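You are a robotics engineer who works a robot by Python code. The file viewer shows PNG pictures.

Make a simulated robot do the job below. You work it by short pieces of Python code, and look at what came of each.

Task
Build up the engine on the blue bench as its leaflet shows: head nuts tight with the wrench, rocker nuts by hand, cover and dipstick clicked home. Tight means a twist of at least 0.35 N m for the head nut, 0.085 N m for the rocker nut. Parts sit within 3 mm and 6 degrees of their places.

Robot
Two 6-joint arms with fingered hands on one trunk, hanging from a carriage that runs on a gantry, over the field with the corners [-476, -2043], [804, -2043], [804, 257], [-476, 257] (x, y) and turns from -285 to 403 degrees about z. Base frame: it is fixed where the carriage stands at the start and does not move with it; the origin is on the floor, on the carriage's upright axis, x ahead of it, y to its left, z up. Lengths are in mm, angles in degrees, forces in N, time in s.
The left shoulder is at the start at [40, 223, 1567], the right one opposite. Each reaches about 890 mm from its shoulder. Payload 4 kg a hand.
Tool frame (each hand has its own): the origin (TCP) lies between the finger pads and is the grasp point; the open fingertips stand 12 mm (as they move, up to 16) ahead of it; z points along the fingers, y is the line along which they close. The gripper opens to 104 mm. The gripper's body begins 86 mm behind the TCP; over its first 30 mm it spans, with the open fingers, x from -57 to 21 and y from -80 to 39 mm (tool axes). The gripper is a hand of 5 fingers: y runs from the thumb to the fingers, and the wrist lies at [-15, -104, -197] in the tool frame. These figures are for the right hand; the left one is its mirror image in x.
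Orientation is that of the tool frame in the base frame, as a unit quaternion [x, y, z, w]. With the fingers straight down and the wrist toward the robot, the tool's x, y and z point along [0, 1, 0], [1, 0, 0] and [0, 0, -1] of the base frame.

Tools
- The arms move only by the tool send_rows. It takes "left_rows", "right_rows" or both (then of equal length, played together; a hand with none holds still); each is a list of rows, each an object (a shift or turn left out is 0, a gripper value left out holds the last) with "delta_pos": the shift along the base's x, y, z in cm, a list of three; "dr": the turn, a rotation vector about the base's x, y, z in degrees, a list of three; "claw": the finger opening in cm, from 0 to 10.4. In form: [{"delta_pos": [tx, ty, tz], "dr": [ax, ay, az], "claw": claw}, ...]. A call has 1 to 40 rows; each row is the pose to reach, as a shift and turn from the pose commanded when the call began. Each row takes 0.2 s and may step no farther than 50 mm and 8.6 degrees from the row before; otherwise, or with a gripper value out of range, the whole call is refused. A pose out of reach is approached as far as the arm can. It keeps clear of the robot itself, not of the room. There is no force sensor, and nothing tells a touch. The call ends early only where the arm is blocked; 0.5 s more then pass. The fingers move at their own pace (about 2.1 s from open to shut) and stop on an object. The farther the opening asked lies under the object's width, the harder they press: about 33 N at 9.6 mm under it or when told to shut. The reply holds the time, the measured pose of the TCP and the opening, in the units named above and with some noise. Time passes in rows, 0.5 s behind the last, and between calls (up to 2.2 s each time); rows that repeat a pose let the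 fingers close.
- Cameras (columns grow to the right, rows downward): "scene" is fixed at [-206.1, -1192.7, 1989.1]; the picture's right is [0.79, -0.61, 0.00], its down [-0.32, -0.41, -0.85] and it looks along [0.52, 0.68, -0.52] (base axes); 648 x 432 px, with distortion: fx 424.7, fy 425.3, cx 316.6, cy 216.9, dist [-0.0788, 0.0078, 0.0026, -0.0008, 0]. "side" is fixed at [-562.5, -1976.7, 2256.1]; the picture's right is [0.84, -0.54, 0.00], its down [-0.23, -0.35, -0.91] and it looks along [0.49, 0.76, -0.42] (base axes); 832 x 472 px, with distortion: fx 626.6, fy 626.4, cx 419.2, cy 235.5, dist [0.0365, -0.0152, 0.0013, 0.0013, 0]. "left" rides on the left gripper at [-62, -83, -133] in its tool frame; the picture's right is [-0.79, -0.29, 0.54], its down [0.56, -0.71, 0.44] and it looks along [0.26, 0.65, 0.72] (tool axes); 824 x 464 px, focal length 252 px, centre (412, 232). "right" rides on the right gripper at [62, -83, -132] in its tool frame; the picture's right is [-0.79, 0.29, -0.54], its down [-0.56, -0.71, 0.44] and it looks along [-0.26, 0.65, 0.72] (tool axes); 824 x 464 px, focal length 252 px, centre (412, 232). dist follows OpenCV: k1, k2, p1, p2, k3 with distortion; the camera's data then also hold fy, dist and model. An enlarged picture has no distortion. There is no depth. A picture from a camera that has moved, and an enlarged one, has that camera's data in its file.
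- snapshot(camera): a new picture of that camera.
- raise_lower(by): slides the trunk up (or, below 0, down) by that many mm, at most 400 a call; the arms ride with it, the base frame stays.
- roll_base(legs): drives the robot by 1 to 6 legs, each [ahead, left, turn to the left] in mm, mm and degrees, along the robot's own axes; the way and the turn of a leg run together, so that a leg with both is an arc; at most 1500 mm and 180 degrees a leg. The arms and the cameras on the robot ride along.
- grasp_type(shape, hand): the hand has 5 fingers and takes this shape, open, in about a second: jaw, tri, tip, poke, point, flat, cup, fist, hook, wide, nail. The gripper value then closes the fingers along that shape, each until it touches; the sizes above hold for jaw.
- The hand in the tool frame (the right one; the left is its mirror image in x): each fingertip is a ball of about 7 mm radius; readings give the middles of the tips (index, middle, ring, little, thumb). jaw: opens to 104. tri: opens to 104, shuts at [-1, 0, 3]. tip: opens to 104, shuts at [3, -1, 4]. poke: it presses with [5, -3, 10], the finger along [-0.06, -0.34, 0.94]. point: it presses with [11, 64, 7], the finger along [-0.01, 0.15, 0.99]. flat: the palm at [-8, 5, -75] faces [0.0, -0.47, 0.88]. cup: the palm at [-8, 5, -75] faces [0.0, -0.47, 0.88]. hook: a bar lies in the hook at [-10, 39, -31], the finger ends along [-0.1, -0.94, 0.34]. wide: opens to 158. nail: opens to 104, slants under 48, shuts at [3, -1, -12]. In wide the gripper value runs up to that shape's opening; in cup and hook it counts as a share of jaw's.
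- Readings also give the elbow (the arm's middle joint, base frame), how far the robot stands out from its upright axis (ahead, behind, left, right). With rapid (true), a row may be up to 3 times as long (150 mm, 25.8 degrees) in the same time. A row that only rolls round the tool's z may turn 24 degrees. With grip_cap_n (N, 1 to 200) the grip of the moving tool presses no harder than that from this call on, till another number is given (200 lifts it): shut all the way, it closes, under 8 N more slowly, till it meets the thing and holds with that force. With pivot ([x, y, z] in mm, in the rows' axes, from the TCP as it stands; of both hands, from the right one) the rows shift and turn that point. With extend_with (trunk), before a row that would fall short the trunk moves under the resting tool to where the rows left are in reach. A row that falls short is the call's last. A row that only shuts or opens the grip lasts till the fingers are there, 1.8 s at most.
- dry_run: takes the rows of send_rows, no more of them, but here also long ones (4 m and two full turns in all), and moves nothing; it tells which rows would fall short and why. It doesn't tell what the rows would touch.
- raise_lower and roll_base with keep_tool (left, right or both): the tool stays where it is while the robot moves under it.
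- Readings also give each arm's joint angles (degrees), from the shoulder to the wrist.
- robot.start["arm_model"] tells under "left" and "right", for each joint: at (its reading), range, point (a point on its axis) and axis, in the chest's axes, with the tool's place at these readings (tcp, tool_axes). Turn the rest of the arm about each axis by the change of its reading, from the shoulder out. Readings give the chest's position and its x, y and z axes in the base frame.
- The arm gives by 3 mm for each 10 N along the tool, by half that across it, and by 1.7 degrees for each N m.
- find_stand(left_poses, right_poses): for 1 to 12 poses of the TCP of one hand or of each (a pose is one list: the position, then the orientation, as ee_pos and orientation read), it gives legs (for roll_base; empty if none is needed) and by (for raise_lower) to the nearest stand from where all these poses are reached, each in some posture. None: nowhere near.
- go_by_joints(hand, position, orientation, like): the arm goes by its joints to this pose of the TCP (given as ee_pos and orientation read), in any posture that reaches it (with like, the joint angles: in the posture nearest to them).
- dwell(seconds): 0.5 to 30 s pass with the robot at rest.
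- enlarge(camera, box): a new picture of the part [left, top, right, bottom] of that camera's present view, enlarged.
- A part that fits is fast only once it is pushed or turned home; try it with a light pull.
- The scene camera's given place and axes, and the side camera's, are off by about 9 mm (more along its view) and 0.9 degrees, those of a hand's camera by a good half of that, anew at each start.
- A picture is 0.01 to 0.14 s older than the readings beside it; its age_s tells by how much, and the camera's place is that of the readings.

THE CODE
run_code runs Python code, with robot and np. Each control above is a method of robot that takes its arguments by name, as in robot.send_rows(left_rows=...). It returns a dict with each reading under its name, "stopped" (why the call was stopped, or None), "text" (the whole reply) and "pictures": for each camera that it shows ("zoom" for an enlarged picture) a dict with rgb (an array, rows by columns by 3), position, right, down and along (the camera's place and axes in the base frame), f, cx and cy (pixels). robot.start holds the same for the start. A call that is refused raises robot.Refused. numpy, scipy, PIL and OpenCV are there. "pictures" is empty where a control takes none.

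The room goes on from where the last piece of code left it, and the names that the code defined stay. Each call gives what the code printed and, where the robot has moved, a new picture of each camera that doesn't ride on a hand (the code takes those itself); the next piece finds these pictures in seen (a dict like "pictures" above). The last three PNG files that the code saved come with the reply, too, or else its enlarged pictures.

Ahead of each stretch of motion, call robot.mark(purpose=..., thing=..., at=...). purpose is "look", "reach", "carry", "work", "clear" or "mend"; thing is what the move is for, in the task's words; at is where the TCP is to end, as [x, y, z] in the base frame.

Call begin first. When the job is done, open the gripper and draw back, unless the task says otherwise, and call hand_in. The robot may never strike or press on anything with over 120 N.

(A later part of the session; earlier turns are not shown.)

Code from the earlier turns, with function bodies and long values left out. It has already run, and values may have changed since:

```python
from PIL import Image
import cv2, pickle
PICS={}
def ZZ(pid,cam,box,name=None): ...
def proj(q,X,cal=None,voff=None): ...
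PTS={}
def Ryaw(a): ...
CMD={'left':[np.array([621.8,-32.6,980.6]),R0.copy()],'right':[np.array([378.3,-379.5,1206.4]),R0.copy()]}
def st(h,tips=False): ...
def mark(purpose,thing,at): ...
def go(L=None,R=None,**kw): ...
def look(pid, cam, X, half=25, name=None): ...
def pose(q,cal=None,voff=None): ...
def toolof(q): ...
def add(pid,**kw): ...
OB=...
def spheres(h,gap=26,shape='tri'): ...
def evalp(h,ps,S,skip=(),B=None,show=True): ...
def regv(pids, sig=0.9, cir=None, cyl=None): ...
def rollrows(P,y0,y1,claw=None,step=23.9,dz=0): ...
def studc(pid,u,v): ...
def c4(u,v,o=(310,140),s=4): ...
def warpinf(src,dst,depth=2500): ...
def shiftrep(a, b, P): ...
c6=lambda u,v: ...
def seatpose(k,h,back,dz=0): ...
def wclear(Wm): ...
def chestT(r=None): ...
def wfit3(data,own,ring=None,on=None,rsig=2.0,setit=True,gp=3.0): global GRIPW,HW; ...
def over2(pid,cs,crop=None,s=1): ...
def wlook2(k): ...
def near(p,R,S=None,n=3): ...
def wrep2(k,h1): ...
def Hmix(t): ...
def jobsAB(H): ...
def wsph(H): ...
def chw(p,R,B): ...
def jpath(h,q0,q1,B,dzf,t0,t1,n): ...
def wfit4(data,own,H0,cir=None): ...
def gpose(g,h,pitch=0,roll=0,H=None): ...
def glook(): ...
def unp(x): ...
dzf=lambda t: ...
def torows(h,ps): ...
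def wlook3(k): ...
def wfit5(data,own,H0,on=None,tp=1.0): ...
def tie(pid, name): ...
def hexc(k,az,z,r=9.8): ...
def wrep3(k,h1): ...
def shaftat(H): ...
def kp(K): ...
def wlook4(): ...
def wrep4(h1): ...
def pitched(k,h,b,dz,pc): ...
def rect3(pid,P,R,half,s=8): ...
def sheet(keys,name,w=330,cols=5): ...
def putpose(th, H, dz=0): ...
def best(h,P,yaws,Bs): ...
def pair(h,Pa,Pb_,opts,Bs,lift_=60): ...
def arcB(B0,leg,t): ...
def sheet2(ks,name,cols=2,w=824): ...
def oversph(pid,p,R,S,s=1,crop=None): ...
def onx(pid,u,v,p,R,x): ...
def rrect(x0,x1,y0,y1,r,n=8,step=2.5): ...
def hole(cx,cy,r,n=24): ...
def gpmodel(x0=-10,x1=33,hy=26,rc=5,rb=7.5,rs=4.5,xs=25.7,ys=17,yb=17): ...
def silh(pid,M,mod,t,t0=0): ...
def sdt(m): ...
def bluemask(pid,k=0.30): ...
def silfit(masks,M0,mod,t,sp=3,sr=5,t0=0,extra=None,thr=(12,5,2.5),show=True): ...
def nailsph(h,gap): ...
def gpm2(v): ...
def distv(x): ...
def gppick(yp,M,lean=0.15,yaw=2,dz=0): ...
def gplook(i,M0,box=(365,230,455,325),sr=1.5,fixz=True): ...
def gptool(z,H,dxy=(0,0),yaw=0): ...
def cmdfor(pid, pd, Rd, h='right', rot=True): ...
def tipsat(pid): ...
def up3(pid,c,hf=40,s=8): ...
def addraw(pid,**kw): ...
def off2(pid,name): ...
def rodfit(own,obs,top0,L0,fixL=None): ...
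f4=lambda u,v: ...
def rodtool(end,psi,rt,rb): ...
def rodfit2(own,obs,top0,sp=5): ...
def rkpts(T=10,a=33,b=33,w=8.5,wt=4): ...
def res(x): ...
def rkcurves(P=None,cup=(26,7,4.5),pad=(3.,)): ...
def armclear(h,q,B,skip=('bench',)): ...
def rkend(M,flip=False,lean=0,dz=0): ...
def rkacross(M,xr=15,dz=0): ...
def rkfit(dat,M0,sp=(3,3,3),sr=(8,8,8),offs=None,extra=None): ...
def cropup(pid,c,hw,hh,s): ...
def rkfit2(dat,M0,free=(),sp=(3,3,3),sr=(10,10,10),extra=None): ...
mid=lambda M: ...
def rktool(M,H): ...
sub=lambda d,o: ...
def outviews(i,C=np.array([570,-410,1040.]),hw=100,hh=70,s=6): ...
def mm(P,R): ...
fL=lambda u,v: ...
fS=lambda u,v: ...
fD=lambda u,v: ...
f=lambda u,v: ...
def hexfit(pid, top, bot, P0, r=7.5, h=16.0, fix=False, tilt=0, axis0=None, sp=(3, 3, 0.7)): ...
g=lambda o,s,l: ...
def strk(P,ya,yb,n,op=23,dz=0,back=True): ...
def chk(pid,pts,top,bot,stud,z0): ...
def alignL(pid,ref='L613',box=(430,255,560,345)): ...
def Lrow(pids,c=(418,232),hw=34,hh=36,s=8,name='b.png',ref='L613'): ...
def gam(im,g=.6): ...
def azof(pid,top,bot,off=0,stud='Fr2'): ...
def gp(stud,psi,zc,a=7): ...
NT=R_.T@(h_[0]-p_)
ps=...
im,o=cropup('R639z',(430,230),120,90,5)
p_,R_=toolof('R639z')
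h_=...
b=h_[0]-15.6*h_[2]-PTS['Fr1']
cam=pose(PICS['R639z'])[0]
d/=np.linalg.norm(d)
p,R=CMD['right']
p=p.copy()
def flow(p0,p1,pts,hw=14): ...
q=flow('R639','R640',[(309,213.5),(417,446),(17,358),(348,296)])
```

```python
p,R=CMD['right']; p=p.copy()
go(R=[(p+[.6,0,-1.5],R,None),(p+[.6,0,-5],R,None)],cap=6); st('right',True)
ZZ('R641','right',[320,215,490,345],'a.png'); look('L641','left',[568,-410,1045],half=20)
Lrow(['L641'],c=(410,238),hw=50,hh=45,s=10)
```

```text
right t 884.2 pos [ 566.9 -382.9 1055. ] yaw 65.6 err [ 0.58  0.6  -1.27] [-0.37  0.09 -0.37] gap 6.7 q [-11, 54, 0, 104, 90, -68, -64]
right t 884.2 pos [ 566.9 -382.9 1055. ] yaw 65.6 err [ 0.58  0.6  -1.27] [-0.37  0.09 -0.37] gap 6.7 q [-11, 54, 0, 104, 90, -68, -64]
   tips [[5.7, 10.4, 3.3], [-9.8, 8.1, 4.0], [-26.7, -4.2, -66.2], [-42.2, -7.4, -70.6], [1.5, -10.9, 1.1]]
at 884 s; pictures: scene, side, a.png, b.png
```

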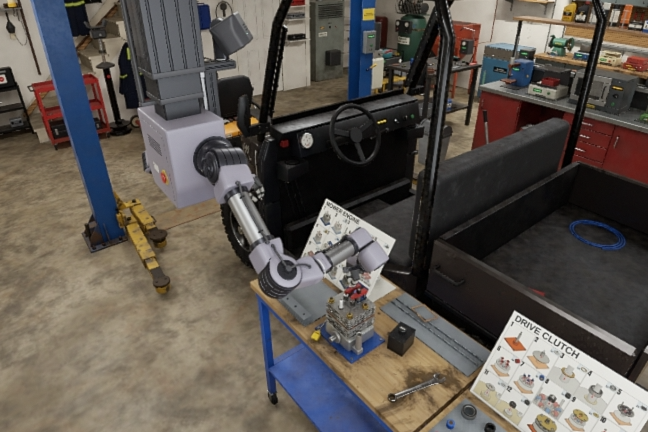

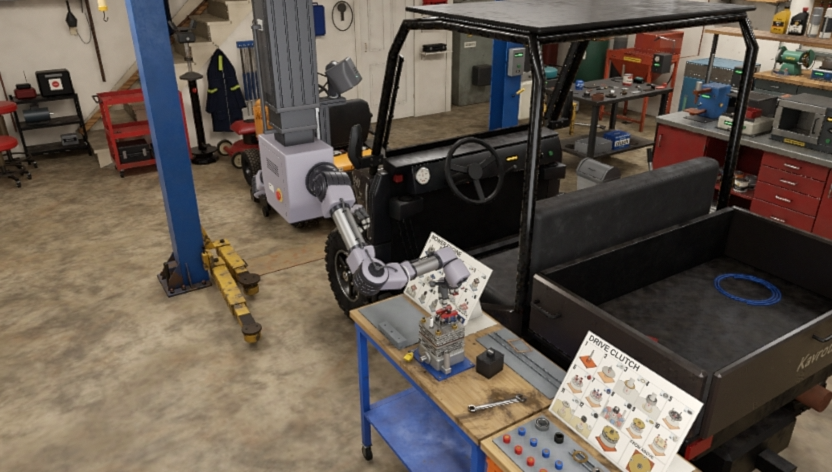

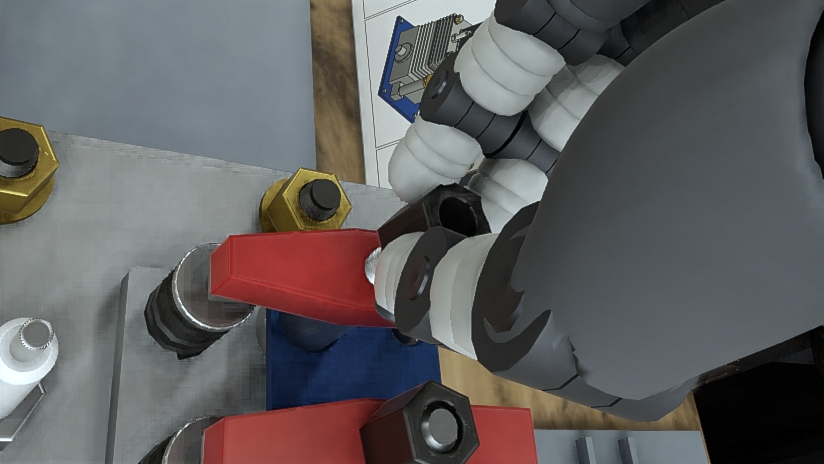

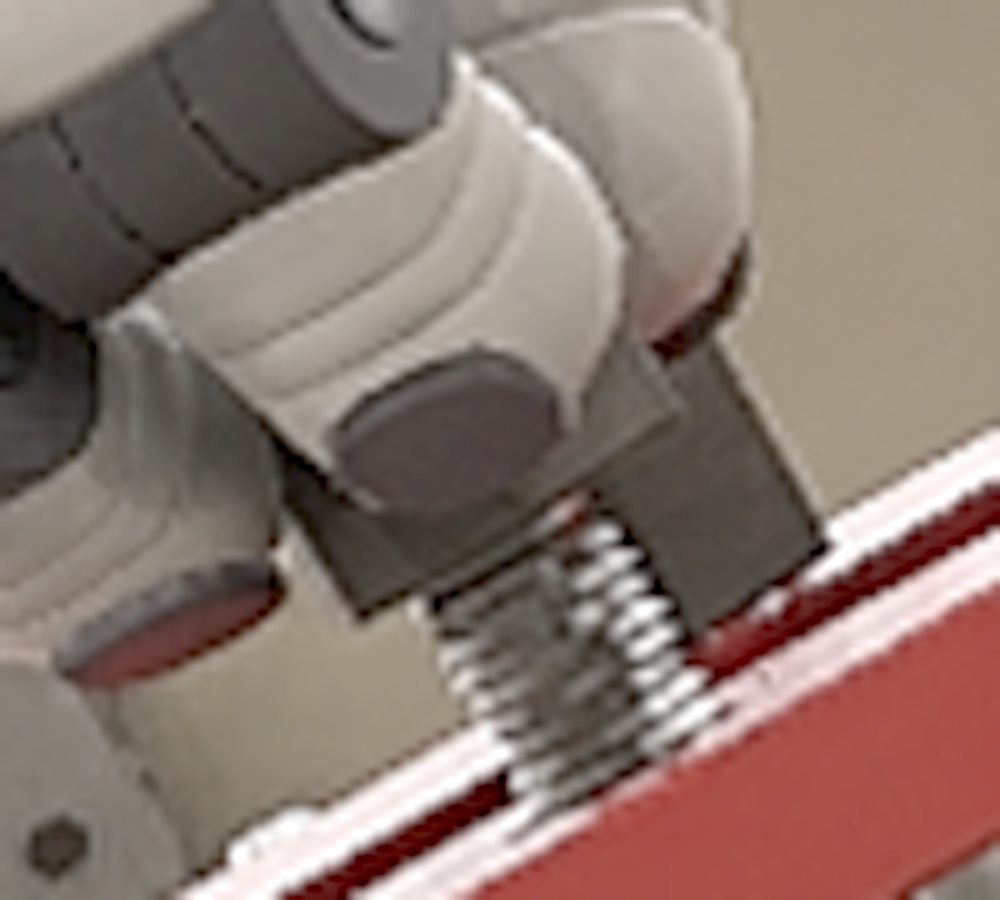

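```python
p,R=CMD['right']; p=p.copy()
P1=np.array([567.6,-381.0,1049.0])
go(R=[(p+[0,0,-3],R,None),(p+[0,0,-6.3],R,None),(p+[0,0,-6.3],R,22),(P1,Ryaw(68),None)]); st('right',True)
ZZ('R642','right',[320,215,490,345],'a.png'); look('L642','left',[568,-410,1045],half=20)
Lrow(['L642'],c=(410,238),hw=50,hh=45,s=10)
for k in ['sA','sB','sC','Fr1','Fr2','Fv1','Fv2']: print(k,proj('R642',PTS[k]).round(1))
OB['rn1']=('c',(567.8,-380.7,1030),(567.8,-380.7,1036.5),8.1); OB['rn2']=('c',(567.8,-414.6,1030),(567.8,-414.6,1041),8.1)
o=evalp('right',[(P1-[0,0,4],Ryaw(a),None) for a in (68,46,25,3,-18,-38)],spheres('right',23),skip=('rn1','rs1','rk1','rk2'))
```

```text
right t 886.3 pos [ 570.2 -381.6 1048. ] yaw 67.9 err [ 2.6 -0.6 -1. ] [-0.43  0.2  -0.15] gap 24.4 q [-9, 50, 0, 106, 81, -72, -62]
right t 886.3 pos [ 570.2 -381.6 1048. ] yaw 67.9 err [ 2.6 -0.6 -1. ] [-0.43  0.2  -0.15] gap 24.4 q [-9, 50, 0, 106, 81, -72, -62]
   tips [[7.7, 17.9, 3.9], [-10.7, 18.5, 4.0], [-26.4, -7.1, -56.1], [-42.8, -10.2, -61.8], [-1.0, -18.4, 1.9]]
sA [ 28.6 105.6]
sB [342.5 169.5]
sC [330.5 639.6]
Fr1 [433.7 230.7]
Fr2 [438.9 427.1]
Fv1 [226.7 252.5]
Fv2 [210.1 441.7]
[ 568. -381. 1045.] 68 m 15 step 1 (np.float64(1.7), 'rn2') [ -9.  50.   0. 106.  82. -72. -63.]
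[ 568. -381. 1045.] 46 m 12 step 25 (np.float64(8.0), 'rn2') [-19.  53.   0. 113.  71. -54. -38.]
[ 568. -381. 1045.] 25 m 15 step 29 (np.float64(14.8), 'rn2') [-25.  50.   0. 118.  49. -48.  -8.]
[ 568. -381. 1045.] 3 m 20 step 25 (np.float64(15.9), 'rn2') [-25.  39.   0. 120.  25. -53.  17.]
[ 568. -381. 1045.] -18 m 20 step 19 (np.float64(8.3), 'rn2') [-22.  27.   0. 120.   6. -63.  33.]
[ 568. -381. 1045.] -38 m 22 step 16 (np.float64(1.4), 'rn2') [-17.  17.   0. 118. -10. -73.  46.]
min margin 12.4 max step 29 min clear 1.4
at 886 s; pictures: scene, side, a.png, b.png
```

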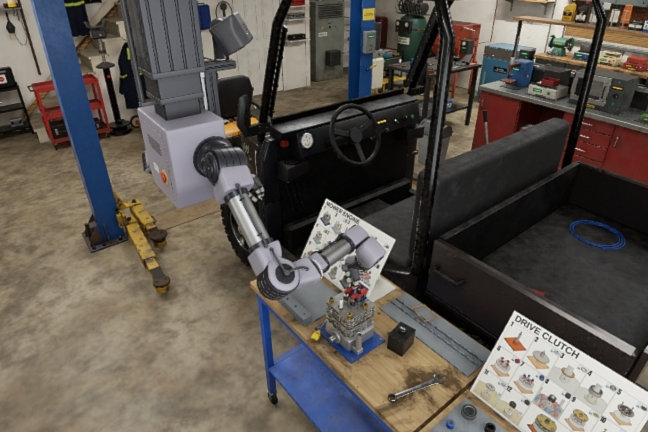

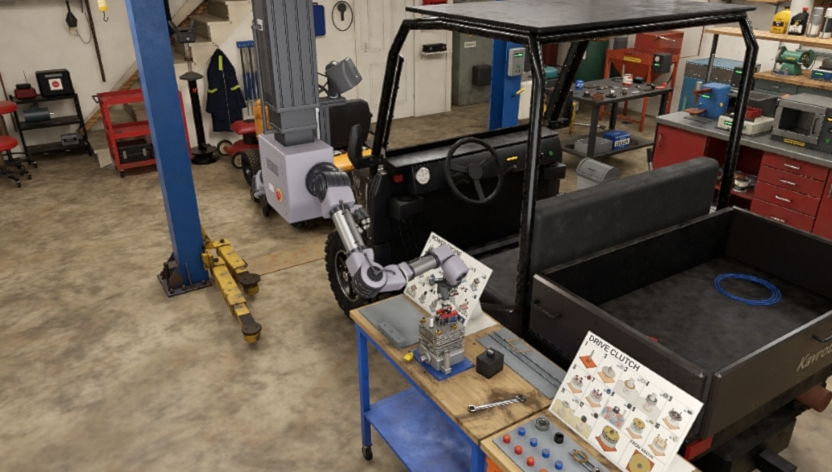

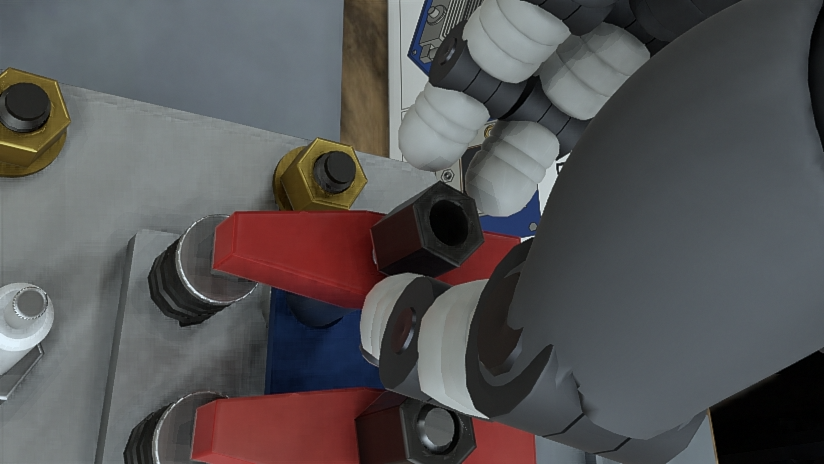

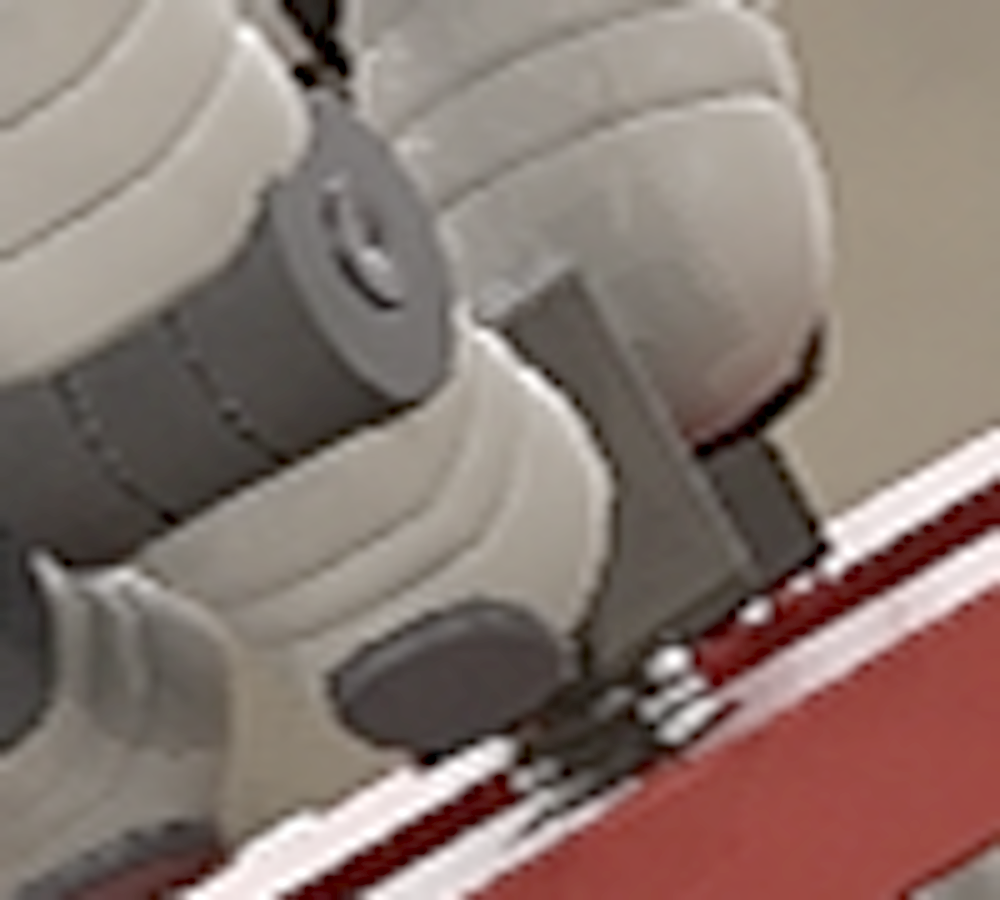

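```python
h_=chk('R642',dict(sB=(340.5,166),sA=(27,100.5),Fr2=(440,427),Fplug=(31,303)),[(441,180),(475,198),(484,242),(459,266),(424,246),(415,204)],[(369,228),(379,270)],'Fr1',1049)
```

```text
R642 off [ 0.1   0.19 -0.9 ] [-0.05 -0.05 -0.04] res [ 1.8  1.1  0.4  2.1  0.1 -0.8 -4.5 -0.7]
top [ 567.95 -380.84 1049.  ] az 43.1 r 8.04 h 15.60 tilt [ 0.5 -0. ] rms 0.91
tool [ 568.9 -380.4 1046.2] cmd-tool [-1.3 -0.6  2.8] nut in tool [ 0.7 -0.7 -2.8]
at 886 s; pictures: none, as the robot has not moved
```

```python
def strk(P,ya,yb,n,op=23,dz=0,back=True,cl=5):
    ps=[]; P=np.array(P,float)
    for i in range(n):
        ps+=[(P.copy(),Ryaw(ya),cl)]+rollrows(P,ya,yb,None,step=23.95)+[(P.copy(),Ryaw(yb),op)]
        P=P+[0,0,dz]
        if back or i<n-1: ps+=rollrows(P,yb,ya,None,step=23.95)
    return ps
P1=np.array([567.0,-381.0,1049.6]); mark('work','rocker nut',P1)
ps=strk(P1,63,-32.6,4,dz=-.33); print(len(ps))
go(R=ps,cap=8); st('right',True)
ZZ('R643','right',[320,215,490,345],'a.png'); look('L643','left',[568,-410,1045],half=20)
Lrow(['L642','L643'],c=(415,240),hw=34,hh=40,s=8)
```

```text
40
right t 901.3 pos [ 566.7 -380.1 1046.1] yaw 63.2 err [-0.3   0.9  -2.18] [0.   0.   0.18] gap 24.4 q [-12, 51, 0, 108, 80, -68, -58]
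right t 901.3 pos [ 566.7 -380.1 1046.1] yaw 63.2 err [-0.3   0.9  -2.18] [0.   0.   0.18] gap 24.4 q [-12, 51, 0, 108, 80, -68, -58]
   tips [[7.7, 17.9, 3.9], [-9.4, 18.7, 2.9], [-26.4, -7.1, -56.1], [-42.8, -10.2, -61.8], [-0.6, -19.2, 3.1]]
at 901 s; pictures: scene, side, a.png, b.png
```

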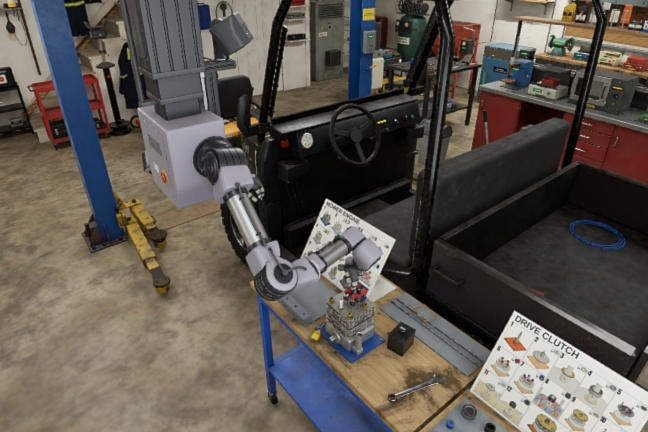

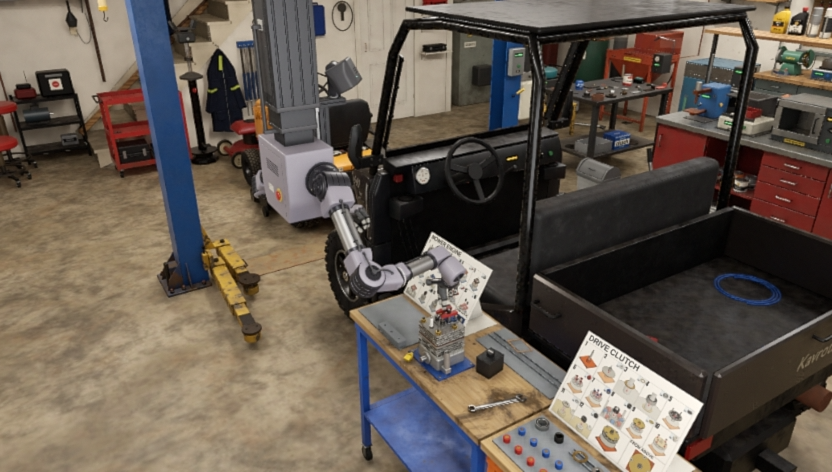

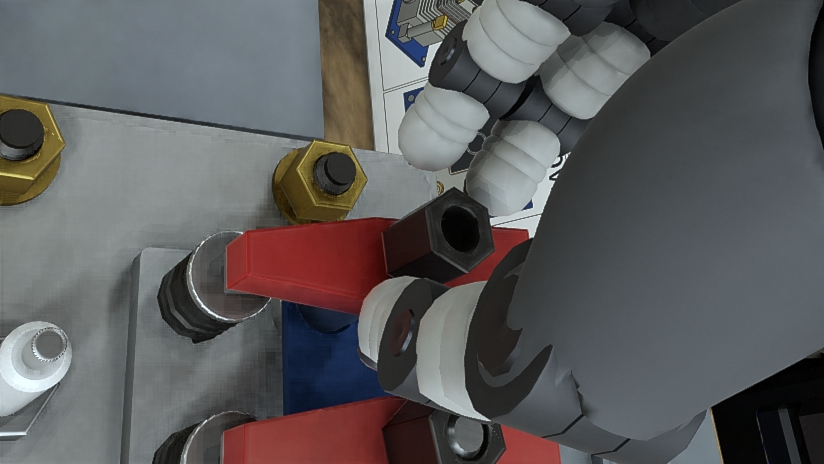

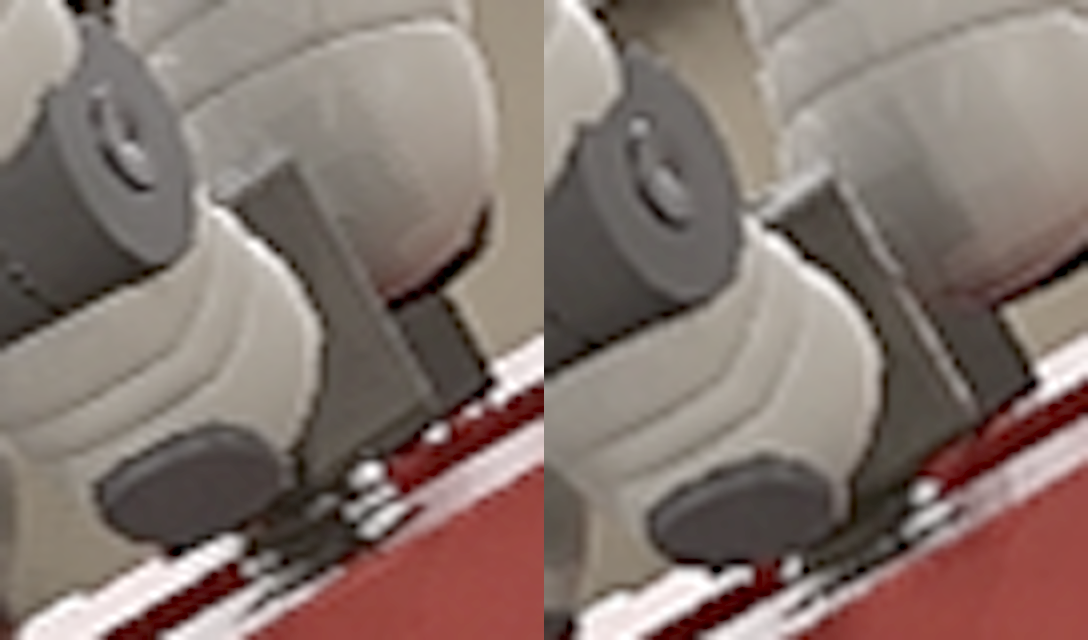

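```python
h_=chk('R643',dict(sB=(340,168.5),sA=(21,128),Fr2=(469,435),Fplug=(51,345)),[(455,186),(489,208),(494,252),(467,274),(431,250),(425,206)],[(381,233),(387,274)],'Fr1',1047.7)
nt=h_[0][2]
```

```text
R643 off [ 0.19  2.32 -2.32] [-0.04 -0.05 -0.01] res [ 2.2  0.6  0.5  3.1  0.  -2.6 -4.2 -0.3]
top [ 567.83 -380.87 1048.24] az 32.5 r 8.07 h 15.61 tilt [-0.2  0.3] rms 0.73
tool [ 566.6 -379.4 1045.5] cmd-tool [ 0.4 -1.6  2.8] nut in tool [-1.7 -0.7 -2.8]
at 901 s; pictures: none, as the robot has not moved
```

```python
P1=np.array([567.2,-381.2,1048.4])
go(R=strk(P1,63,-32.6,4,dz=-.25),cap=8); P1=CMD['right'][0].copy()
go(R=strk(P1,63,-32.6,4,dz=-.25),cap=8); st('right',True)
ZZ('R644','right',[320,215,490,345],'a.png'); look('L644','left',[568,-410,1045],half=20)
Lrow(['L643','L644'],c=(415,240),hw=34,hh=40,s=8)
```

```text
right t 917.6 pos [ 567.3 -382.3 1046. ] yaw 62.9 err [ 0.1 -1.1 -1.4] [-0.39  0.33 -0.07] gap 23.9 q [-11, 51, 0, 107, 80, -68, -57]
right t 934.0 pos [ 566.6 -382.6 1044.5] yaw 63.2 err [-0.6 -1.4 -1.9] [-0.31  0.19  0.18] gap 23.3 q [-11, 51, 0, 107, 80, -68, -58]
right t 934.0 pos [ 566.6 -382.6 1044.5] yaw 63.2 err [-0.6 -1.4 -1.9] [-0.31  0.19  0.18] gap 23.3 q [-11, 51, 0, 107, 80, -68, -58]
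   tips [[6.5, 19.7, 3.8], [-10.3, 19.9, 3.8], [-26.2, -7.4, -55.4], [-41.7, -10.2, -62.2], [-0.6, -19.2, 3.1]]
at 934 s; pictures: scene, side, a.png, b.png
```

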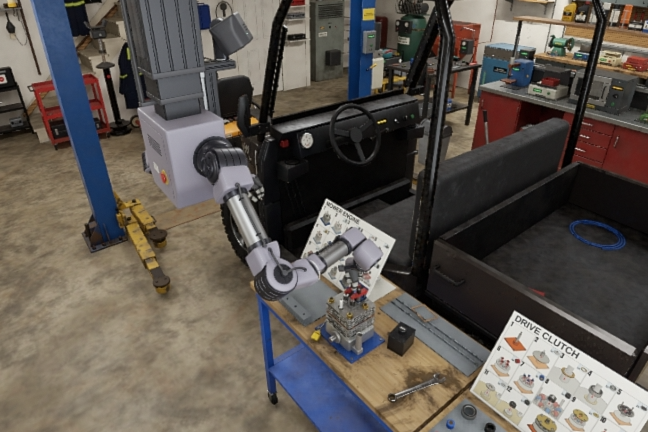

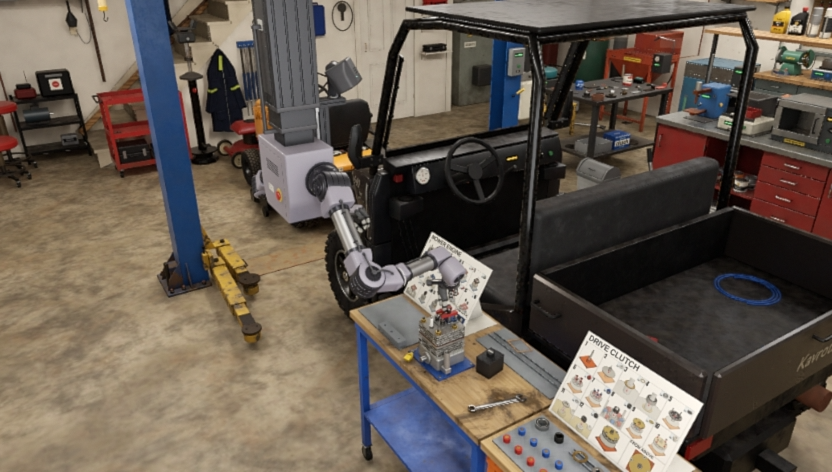

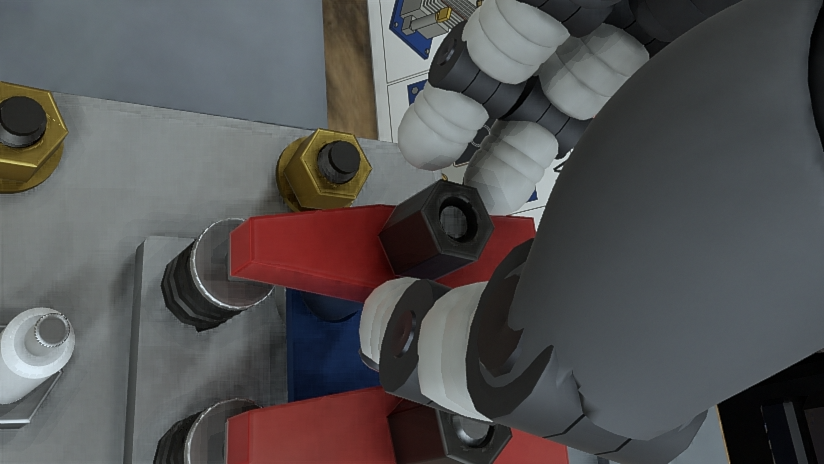

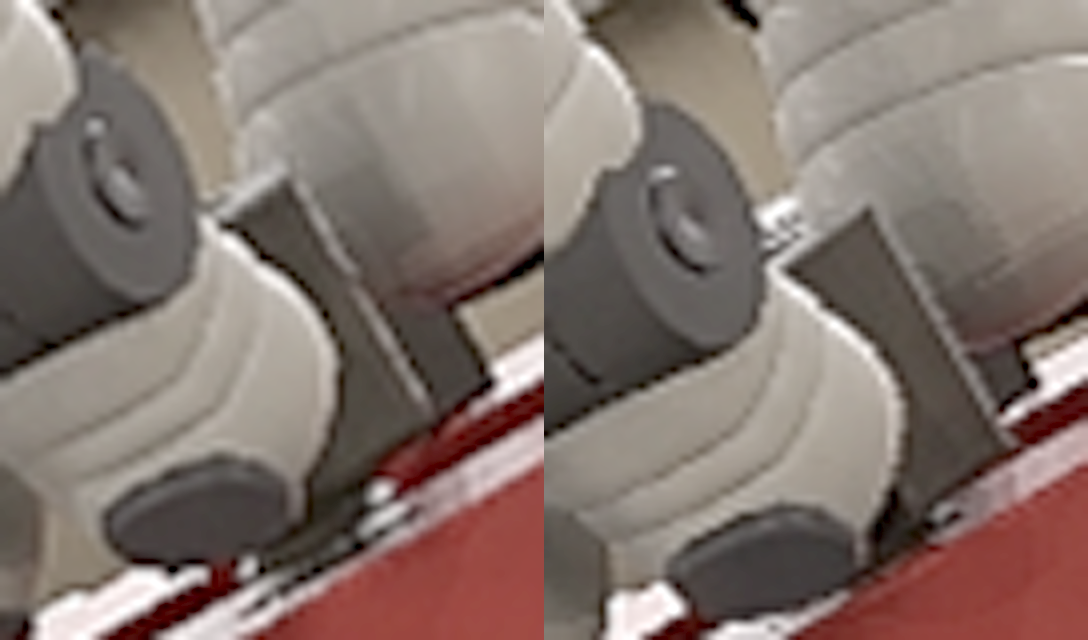

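```python
P1=np.array([567.3,-381.0,1046.5])
go(R=strk(P1,63,-32.6,4),cap=8); st('right',True)
ZZ('R645','right',[320,215,490,345],'b.png'); look('L645','left',[568,-410,1045],half=20); ZZ('R645z','right',[365,250,455,320])
im,o=cropup('R645z',(440,225),150,110,4); Image.fromarray(gam(im)).save('a.png'); print(o)
```

```text
right t 949.8 pos [ 567.9 -380.8 1046. ] yaw 62.8 err [ 0.6  0.2 -0.5] [-0.25 -0.06 -0.18] gap 23.1 q [-12, 51, 0, 108, 80, -67, -58]
right t 949.8 pos [ 567.9 -380.8 1046. ] yaw 62.8 err [ 0.6  0.2 -0.5] [-0.25 -0.06 -0.18] gap 23.1 q [-12, 51, 0, 108, 80, -67, -58]
   tips [[6.5, 19.7, 3.8], [-10.3, 19.9, 3.8], [-26.0, -7.4, -56.5], [-41.7, -10.2, -62.2], [-0.1, -20.1, 3.0]]
[290 115]
at 950 s; pictures: scene, side, b.png, a.png
```

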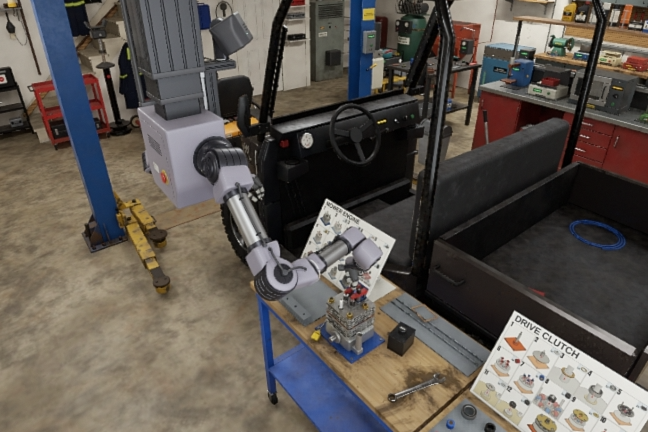

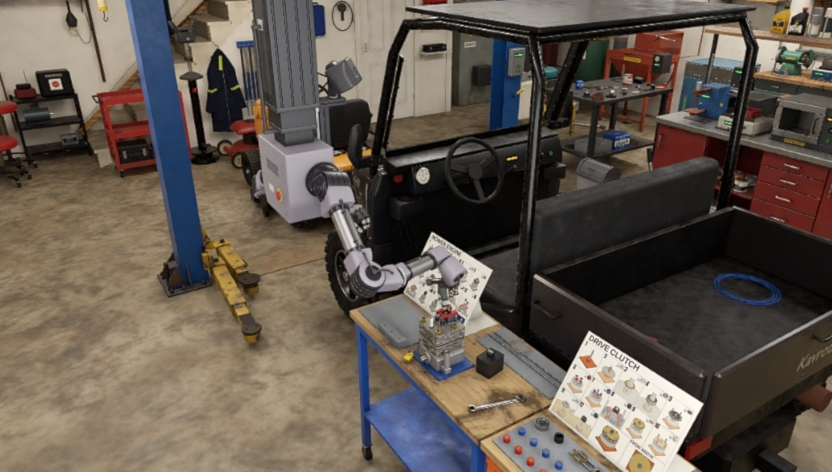

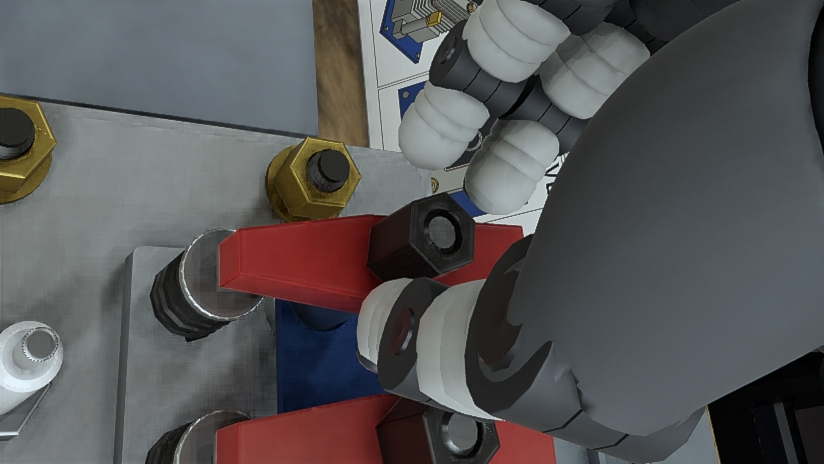

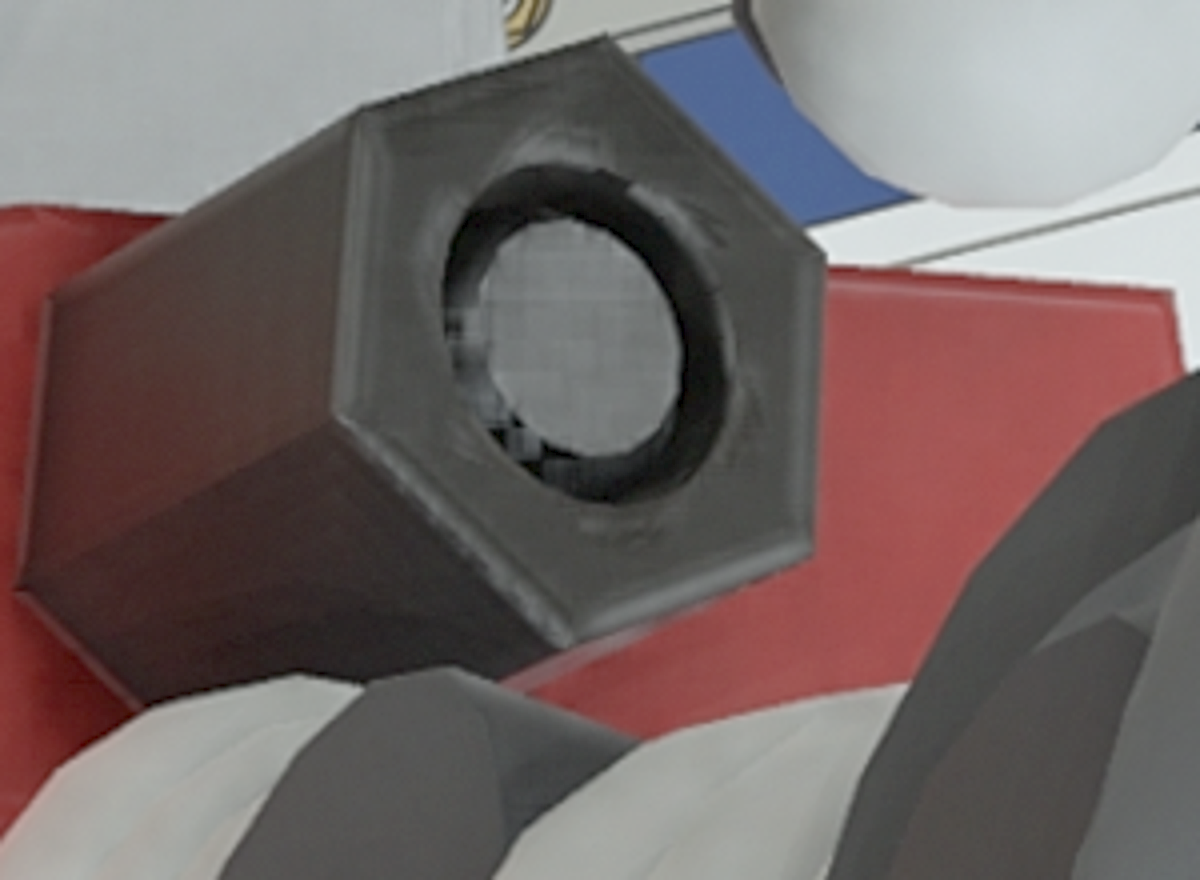

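```python
add('R645',sB=(332,164.5),Fr1=(442.5,231)); addraw('R645z',Fr1=(290+582/4,115+338/4)); regv(['R645','R645z'],sig=1.2); tie('R645z','Fr1')
h_=hexfit('R645z',g(o,4,[(607,35),(827,258),(815,556),(570,648),(332,414),(355,112)]),g(o,4,[(47,295),(18,588)]),[567.8,-380.7,1044.5],r=8.06,h=15.6,fix=False,tilt=.2,sp=(.1,.1,3))
p_,R_=toolof('R645'); print(p_,CMD['right'][0],R_.T@(h_[0]-p_))
```

```text
R645 off [ 0.21  1.07 -0.83] [-0.01 -0.02 -0.01] res [ 4.8  2.  -0.5  0.3 -0.2 -0.7]
tie [-0.02  0.08  0.01] [-0.  0.]
top [ 567.81 -380.71 1044.52] az 18.8 r 8.09 h 15.70 tilt [-0.1  0.1] rms 0.63
[ 567.25 -380.08 1046.32] [ 567.3 -381.  1046.5] [-0.78 -0.3   1.81]
at 950 s; pictures: none, as the robot has not moved
```

```python
P1=np.array([567.4,-381.2,1045.2])
go(R=[(P1,Ryaw(63),None),(P1,Ryaw(63),6)]+rollrows(P1,63,-32.6,step=23.95),cap=13); st('right',True)
ZZ('R646','right',[345,235,475,320]); ZZ('R646w','right',[320,215,490,345],'b.png')
Image.fromarray(gam(cropup('R646',(420,230),170,110,3)[0])).save('a.png')
```

```text
right t 952.2 pos [ 567.7 -380.8 1043.3] yaw -32.8 err [ 0.3  0.4 -1.9] [ 0.26  0.01 -0.17] gap 9.8 q [-19, 19, 0, 119, -6, -70, 43]
right t 952.2 pos [ 567.7 -380.8 1043.3] yaw -32.8 err [ 0.3  0.4 -1.9] [ 0.26  0.01 -0.17] gap 9.8 q [-19, 19, 0, 119, -6, -70, 43]
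   tips [[6.0, 10.5, 3.0], [-9.7, 9.1, 2.7], [-26.7, -5.0, -65.8], [-42.8, -7.7, -69.9], [0.7, -10.8, 2.6]]
at 952 s; pictures: scene, side, b.png, a.png
```

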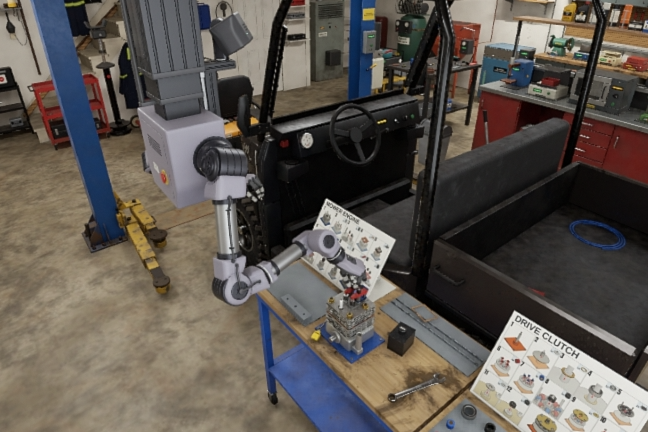

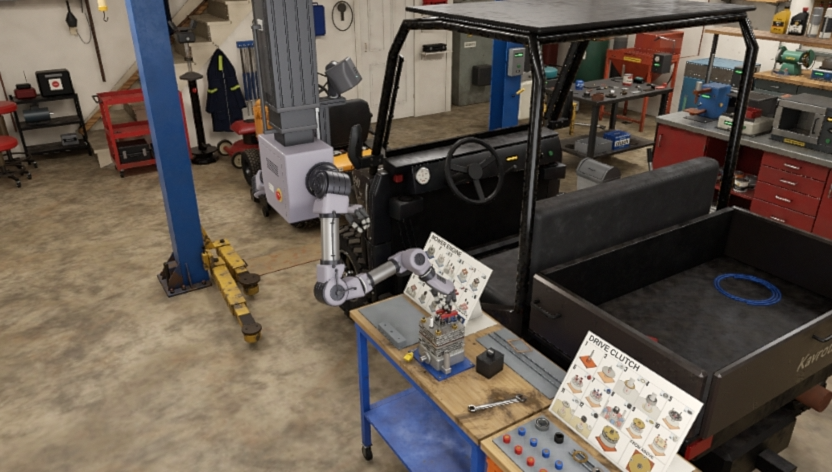

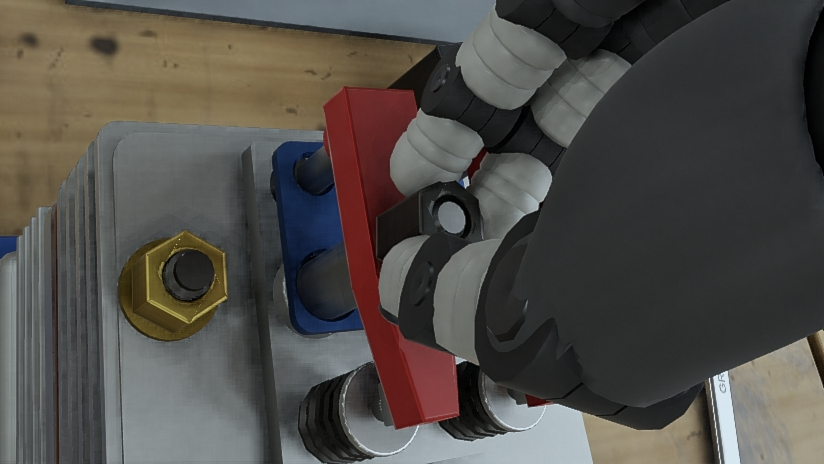

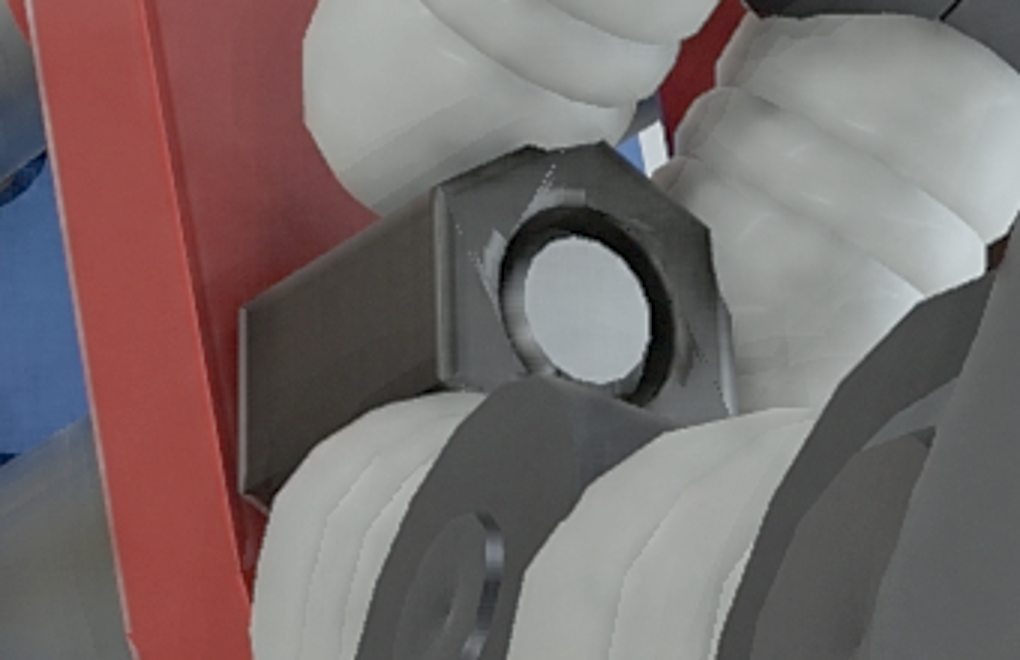

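```python
azof('R646',[(434,186),(439,383)],[(240,309),(240,492)],stud='Fr1')
go(R=[(P1,Ryaw(-32.6),23)]+rollrows(P1,-32.6,39,step=23.95)+[(P1,Ryaw(39),6)],cap=15); st('right',True)
ZZ('R647','right',[345,235,475,320])
go(R=rollrows(P1,39,3,step=18)); st('right',True)
ZZ('R648','right',[345,235,475,320]); ZZ('R648w','right',[320,215,490,345],'b.png')
ims=[gam(cropup(k,(420,230),170,110,3)[0]) for k in('R647','R648')]; Image.fromarray(np.vstack(ims)).save('a.png')
```

```text
top [ 568.89 -382.75 1044.86] az 49.6 r 8.06 h 15.61 tilt [ 0.1 -0.1] rms 0.37
right t 955.7 pos [ 566.8 -381.5 1043.3] yaw 39.1 err [-0.6 -0.3 -1.9] [-0.11  0.31  0.07] gap 12.7 q [-21, 52, 0, 114, 65, -51, -28]
right t 955.7 pos [ 566.8 -381.5 1043.3] yaw 39.1 err [-0.6 -0.3 -1.9] [-0.11  0.31  0.07] gap 12.7 q [-21, 52, 0, 114, 65, -51, -28]
   tips [[5.9, 10.6, 2.1], [-9.2, 11.2, 2.4], [-26.1, -6.7, -62.2], [-41.4, -9.9, -66.7], [0.7, -10.8, 2.6]]
right t 956.6 pos [ 566.  -381.2 1042.6] yaw 2.9 err [-1.4  0.  -2.6] [ 0.48  0.34 -0.08] gap 11.4 q [-25, 39, 0, 120, 25, -53, 17]
right t 956.6 pos [ 566.  -381.2 1042.6] yaw 2.9 err [-1.4  0.  -2.6] [ 0.48  0.34 -0.08] gap 11.4 q [-25, 39, 0, 120, 25, -53, 17]
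   tips [[5.9, 10.6, 2.1], [-9.2, 11.2, 2.4], [-26.8, -4.6, -65.8], [-43.1, -6.5, -71.3], [-1.0, -10.5, 2.1]]
at 957 s; pictures: scene, side, b.png, a.png
```

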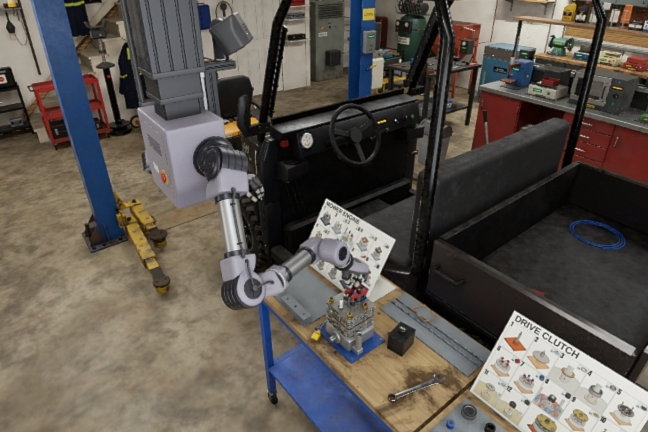

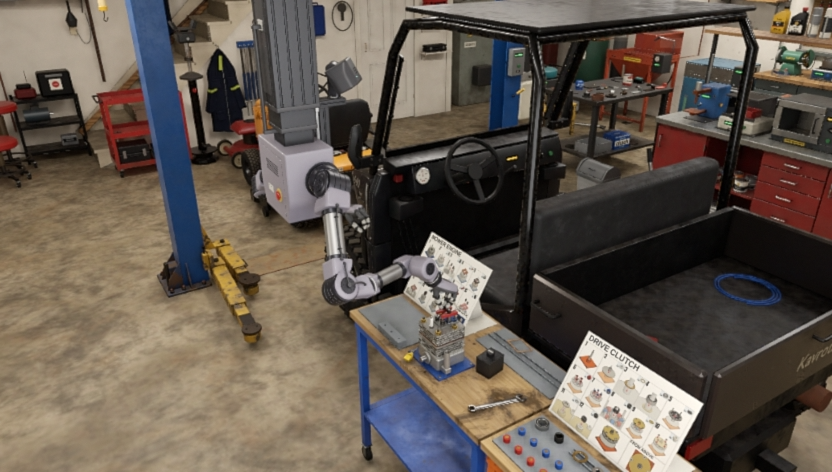

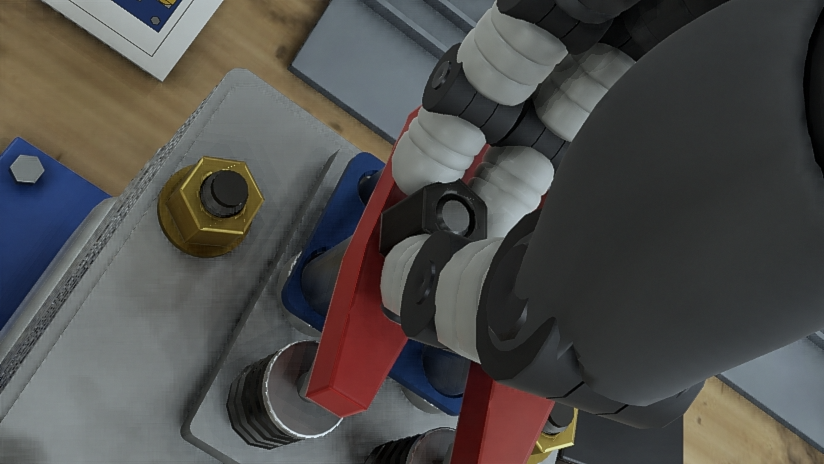

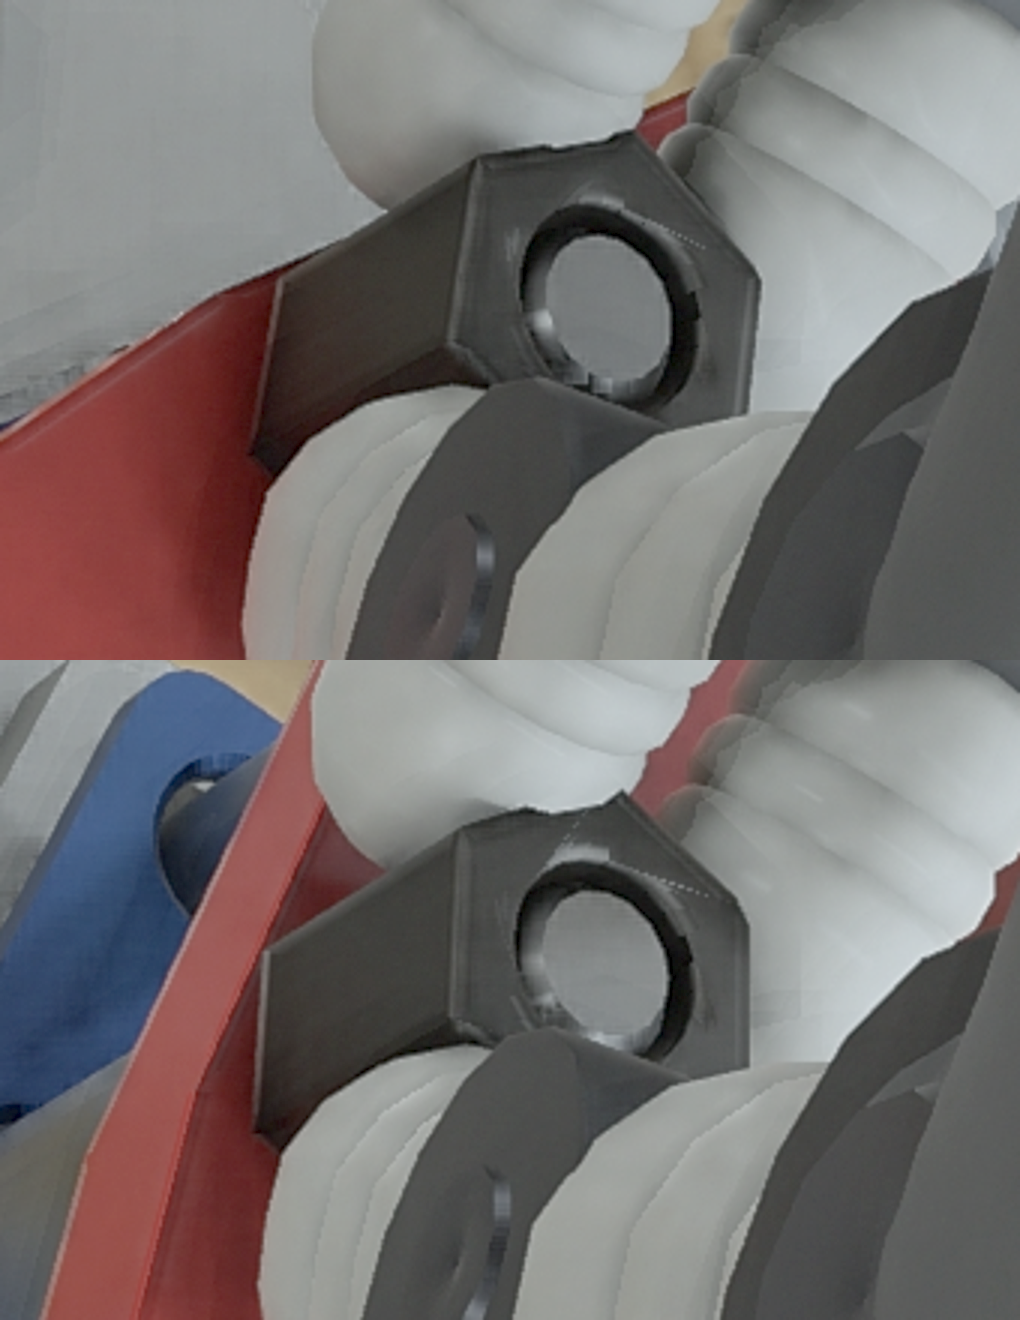

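```python
azof('R647',[(474,158),(448,343),(761,281)],[(277,282),(250,455)],stud='Fr1')
azof('R648',[(455,830),(449,1018)],[(262,955),(255,1132)],660,stud='Fr1')
go(R=rollrows(P1,3,-33,step=18)); st('right',True)
ZZ('R649','right',[345,235,475,320]); ZZ('R649w','right',[320,215,490,345],'b.png')
ims=[gam(cropup(k,(420,230),170,110,3)[0]) for k in('R648','R649')]; Image.fromarray(np.vstack(ims)).save('a.png')
```

```text
top [ 568.52 -381.95 1044.69] az 50.2 r 8.06 h 15.61 tilt [0.1 0.1] rms 0.57
top [ 569.57 -381.61 1043.45] az 21.6 r 8.05 h 15.61 tilt [0.1 0.1] rms 0.65
right t 957.5 pos [ 567.7 -379.9 1042.7] yaw -33.3 err [ 0.3  1.3 -2.5] [ 0.35  0.32 -0.28] gap 11.4 q [-18, 19, 0, 119, -6, -71, 43]
right t 957.5 pos [ 567.7 -379.9 1042.7] yaw -33.3 err [ 0.3  1.3 -2.5] [ 0.35  0.32 -0.28] gap 11.4 q [-18, 19, 0, 119, -6, -71, 43]
   tips [[6.4, 12.8, 3.2], [-9.2, 9.3, 2.9], [-26.8, -4.6, -65.8], [-43.1, -6.5, -71.3], [-1.0, -10.5, 2.1]]
at 957 s; pictures: scene, side, b.png, a.png
```

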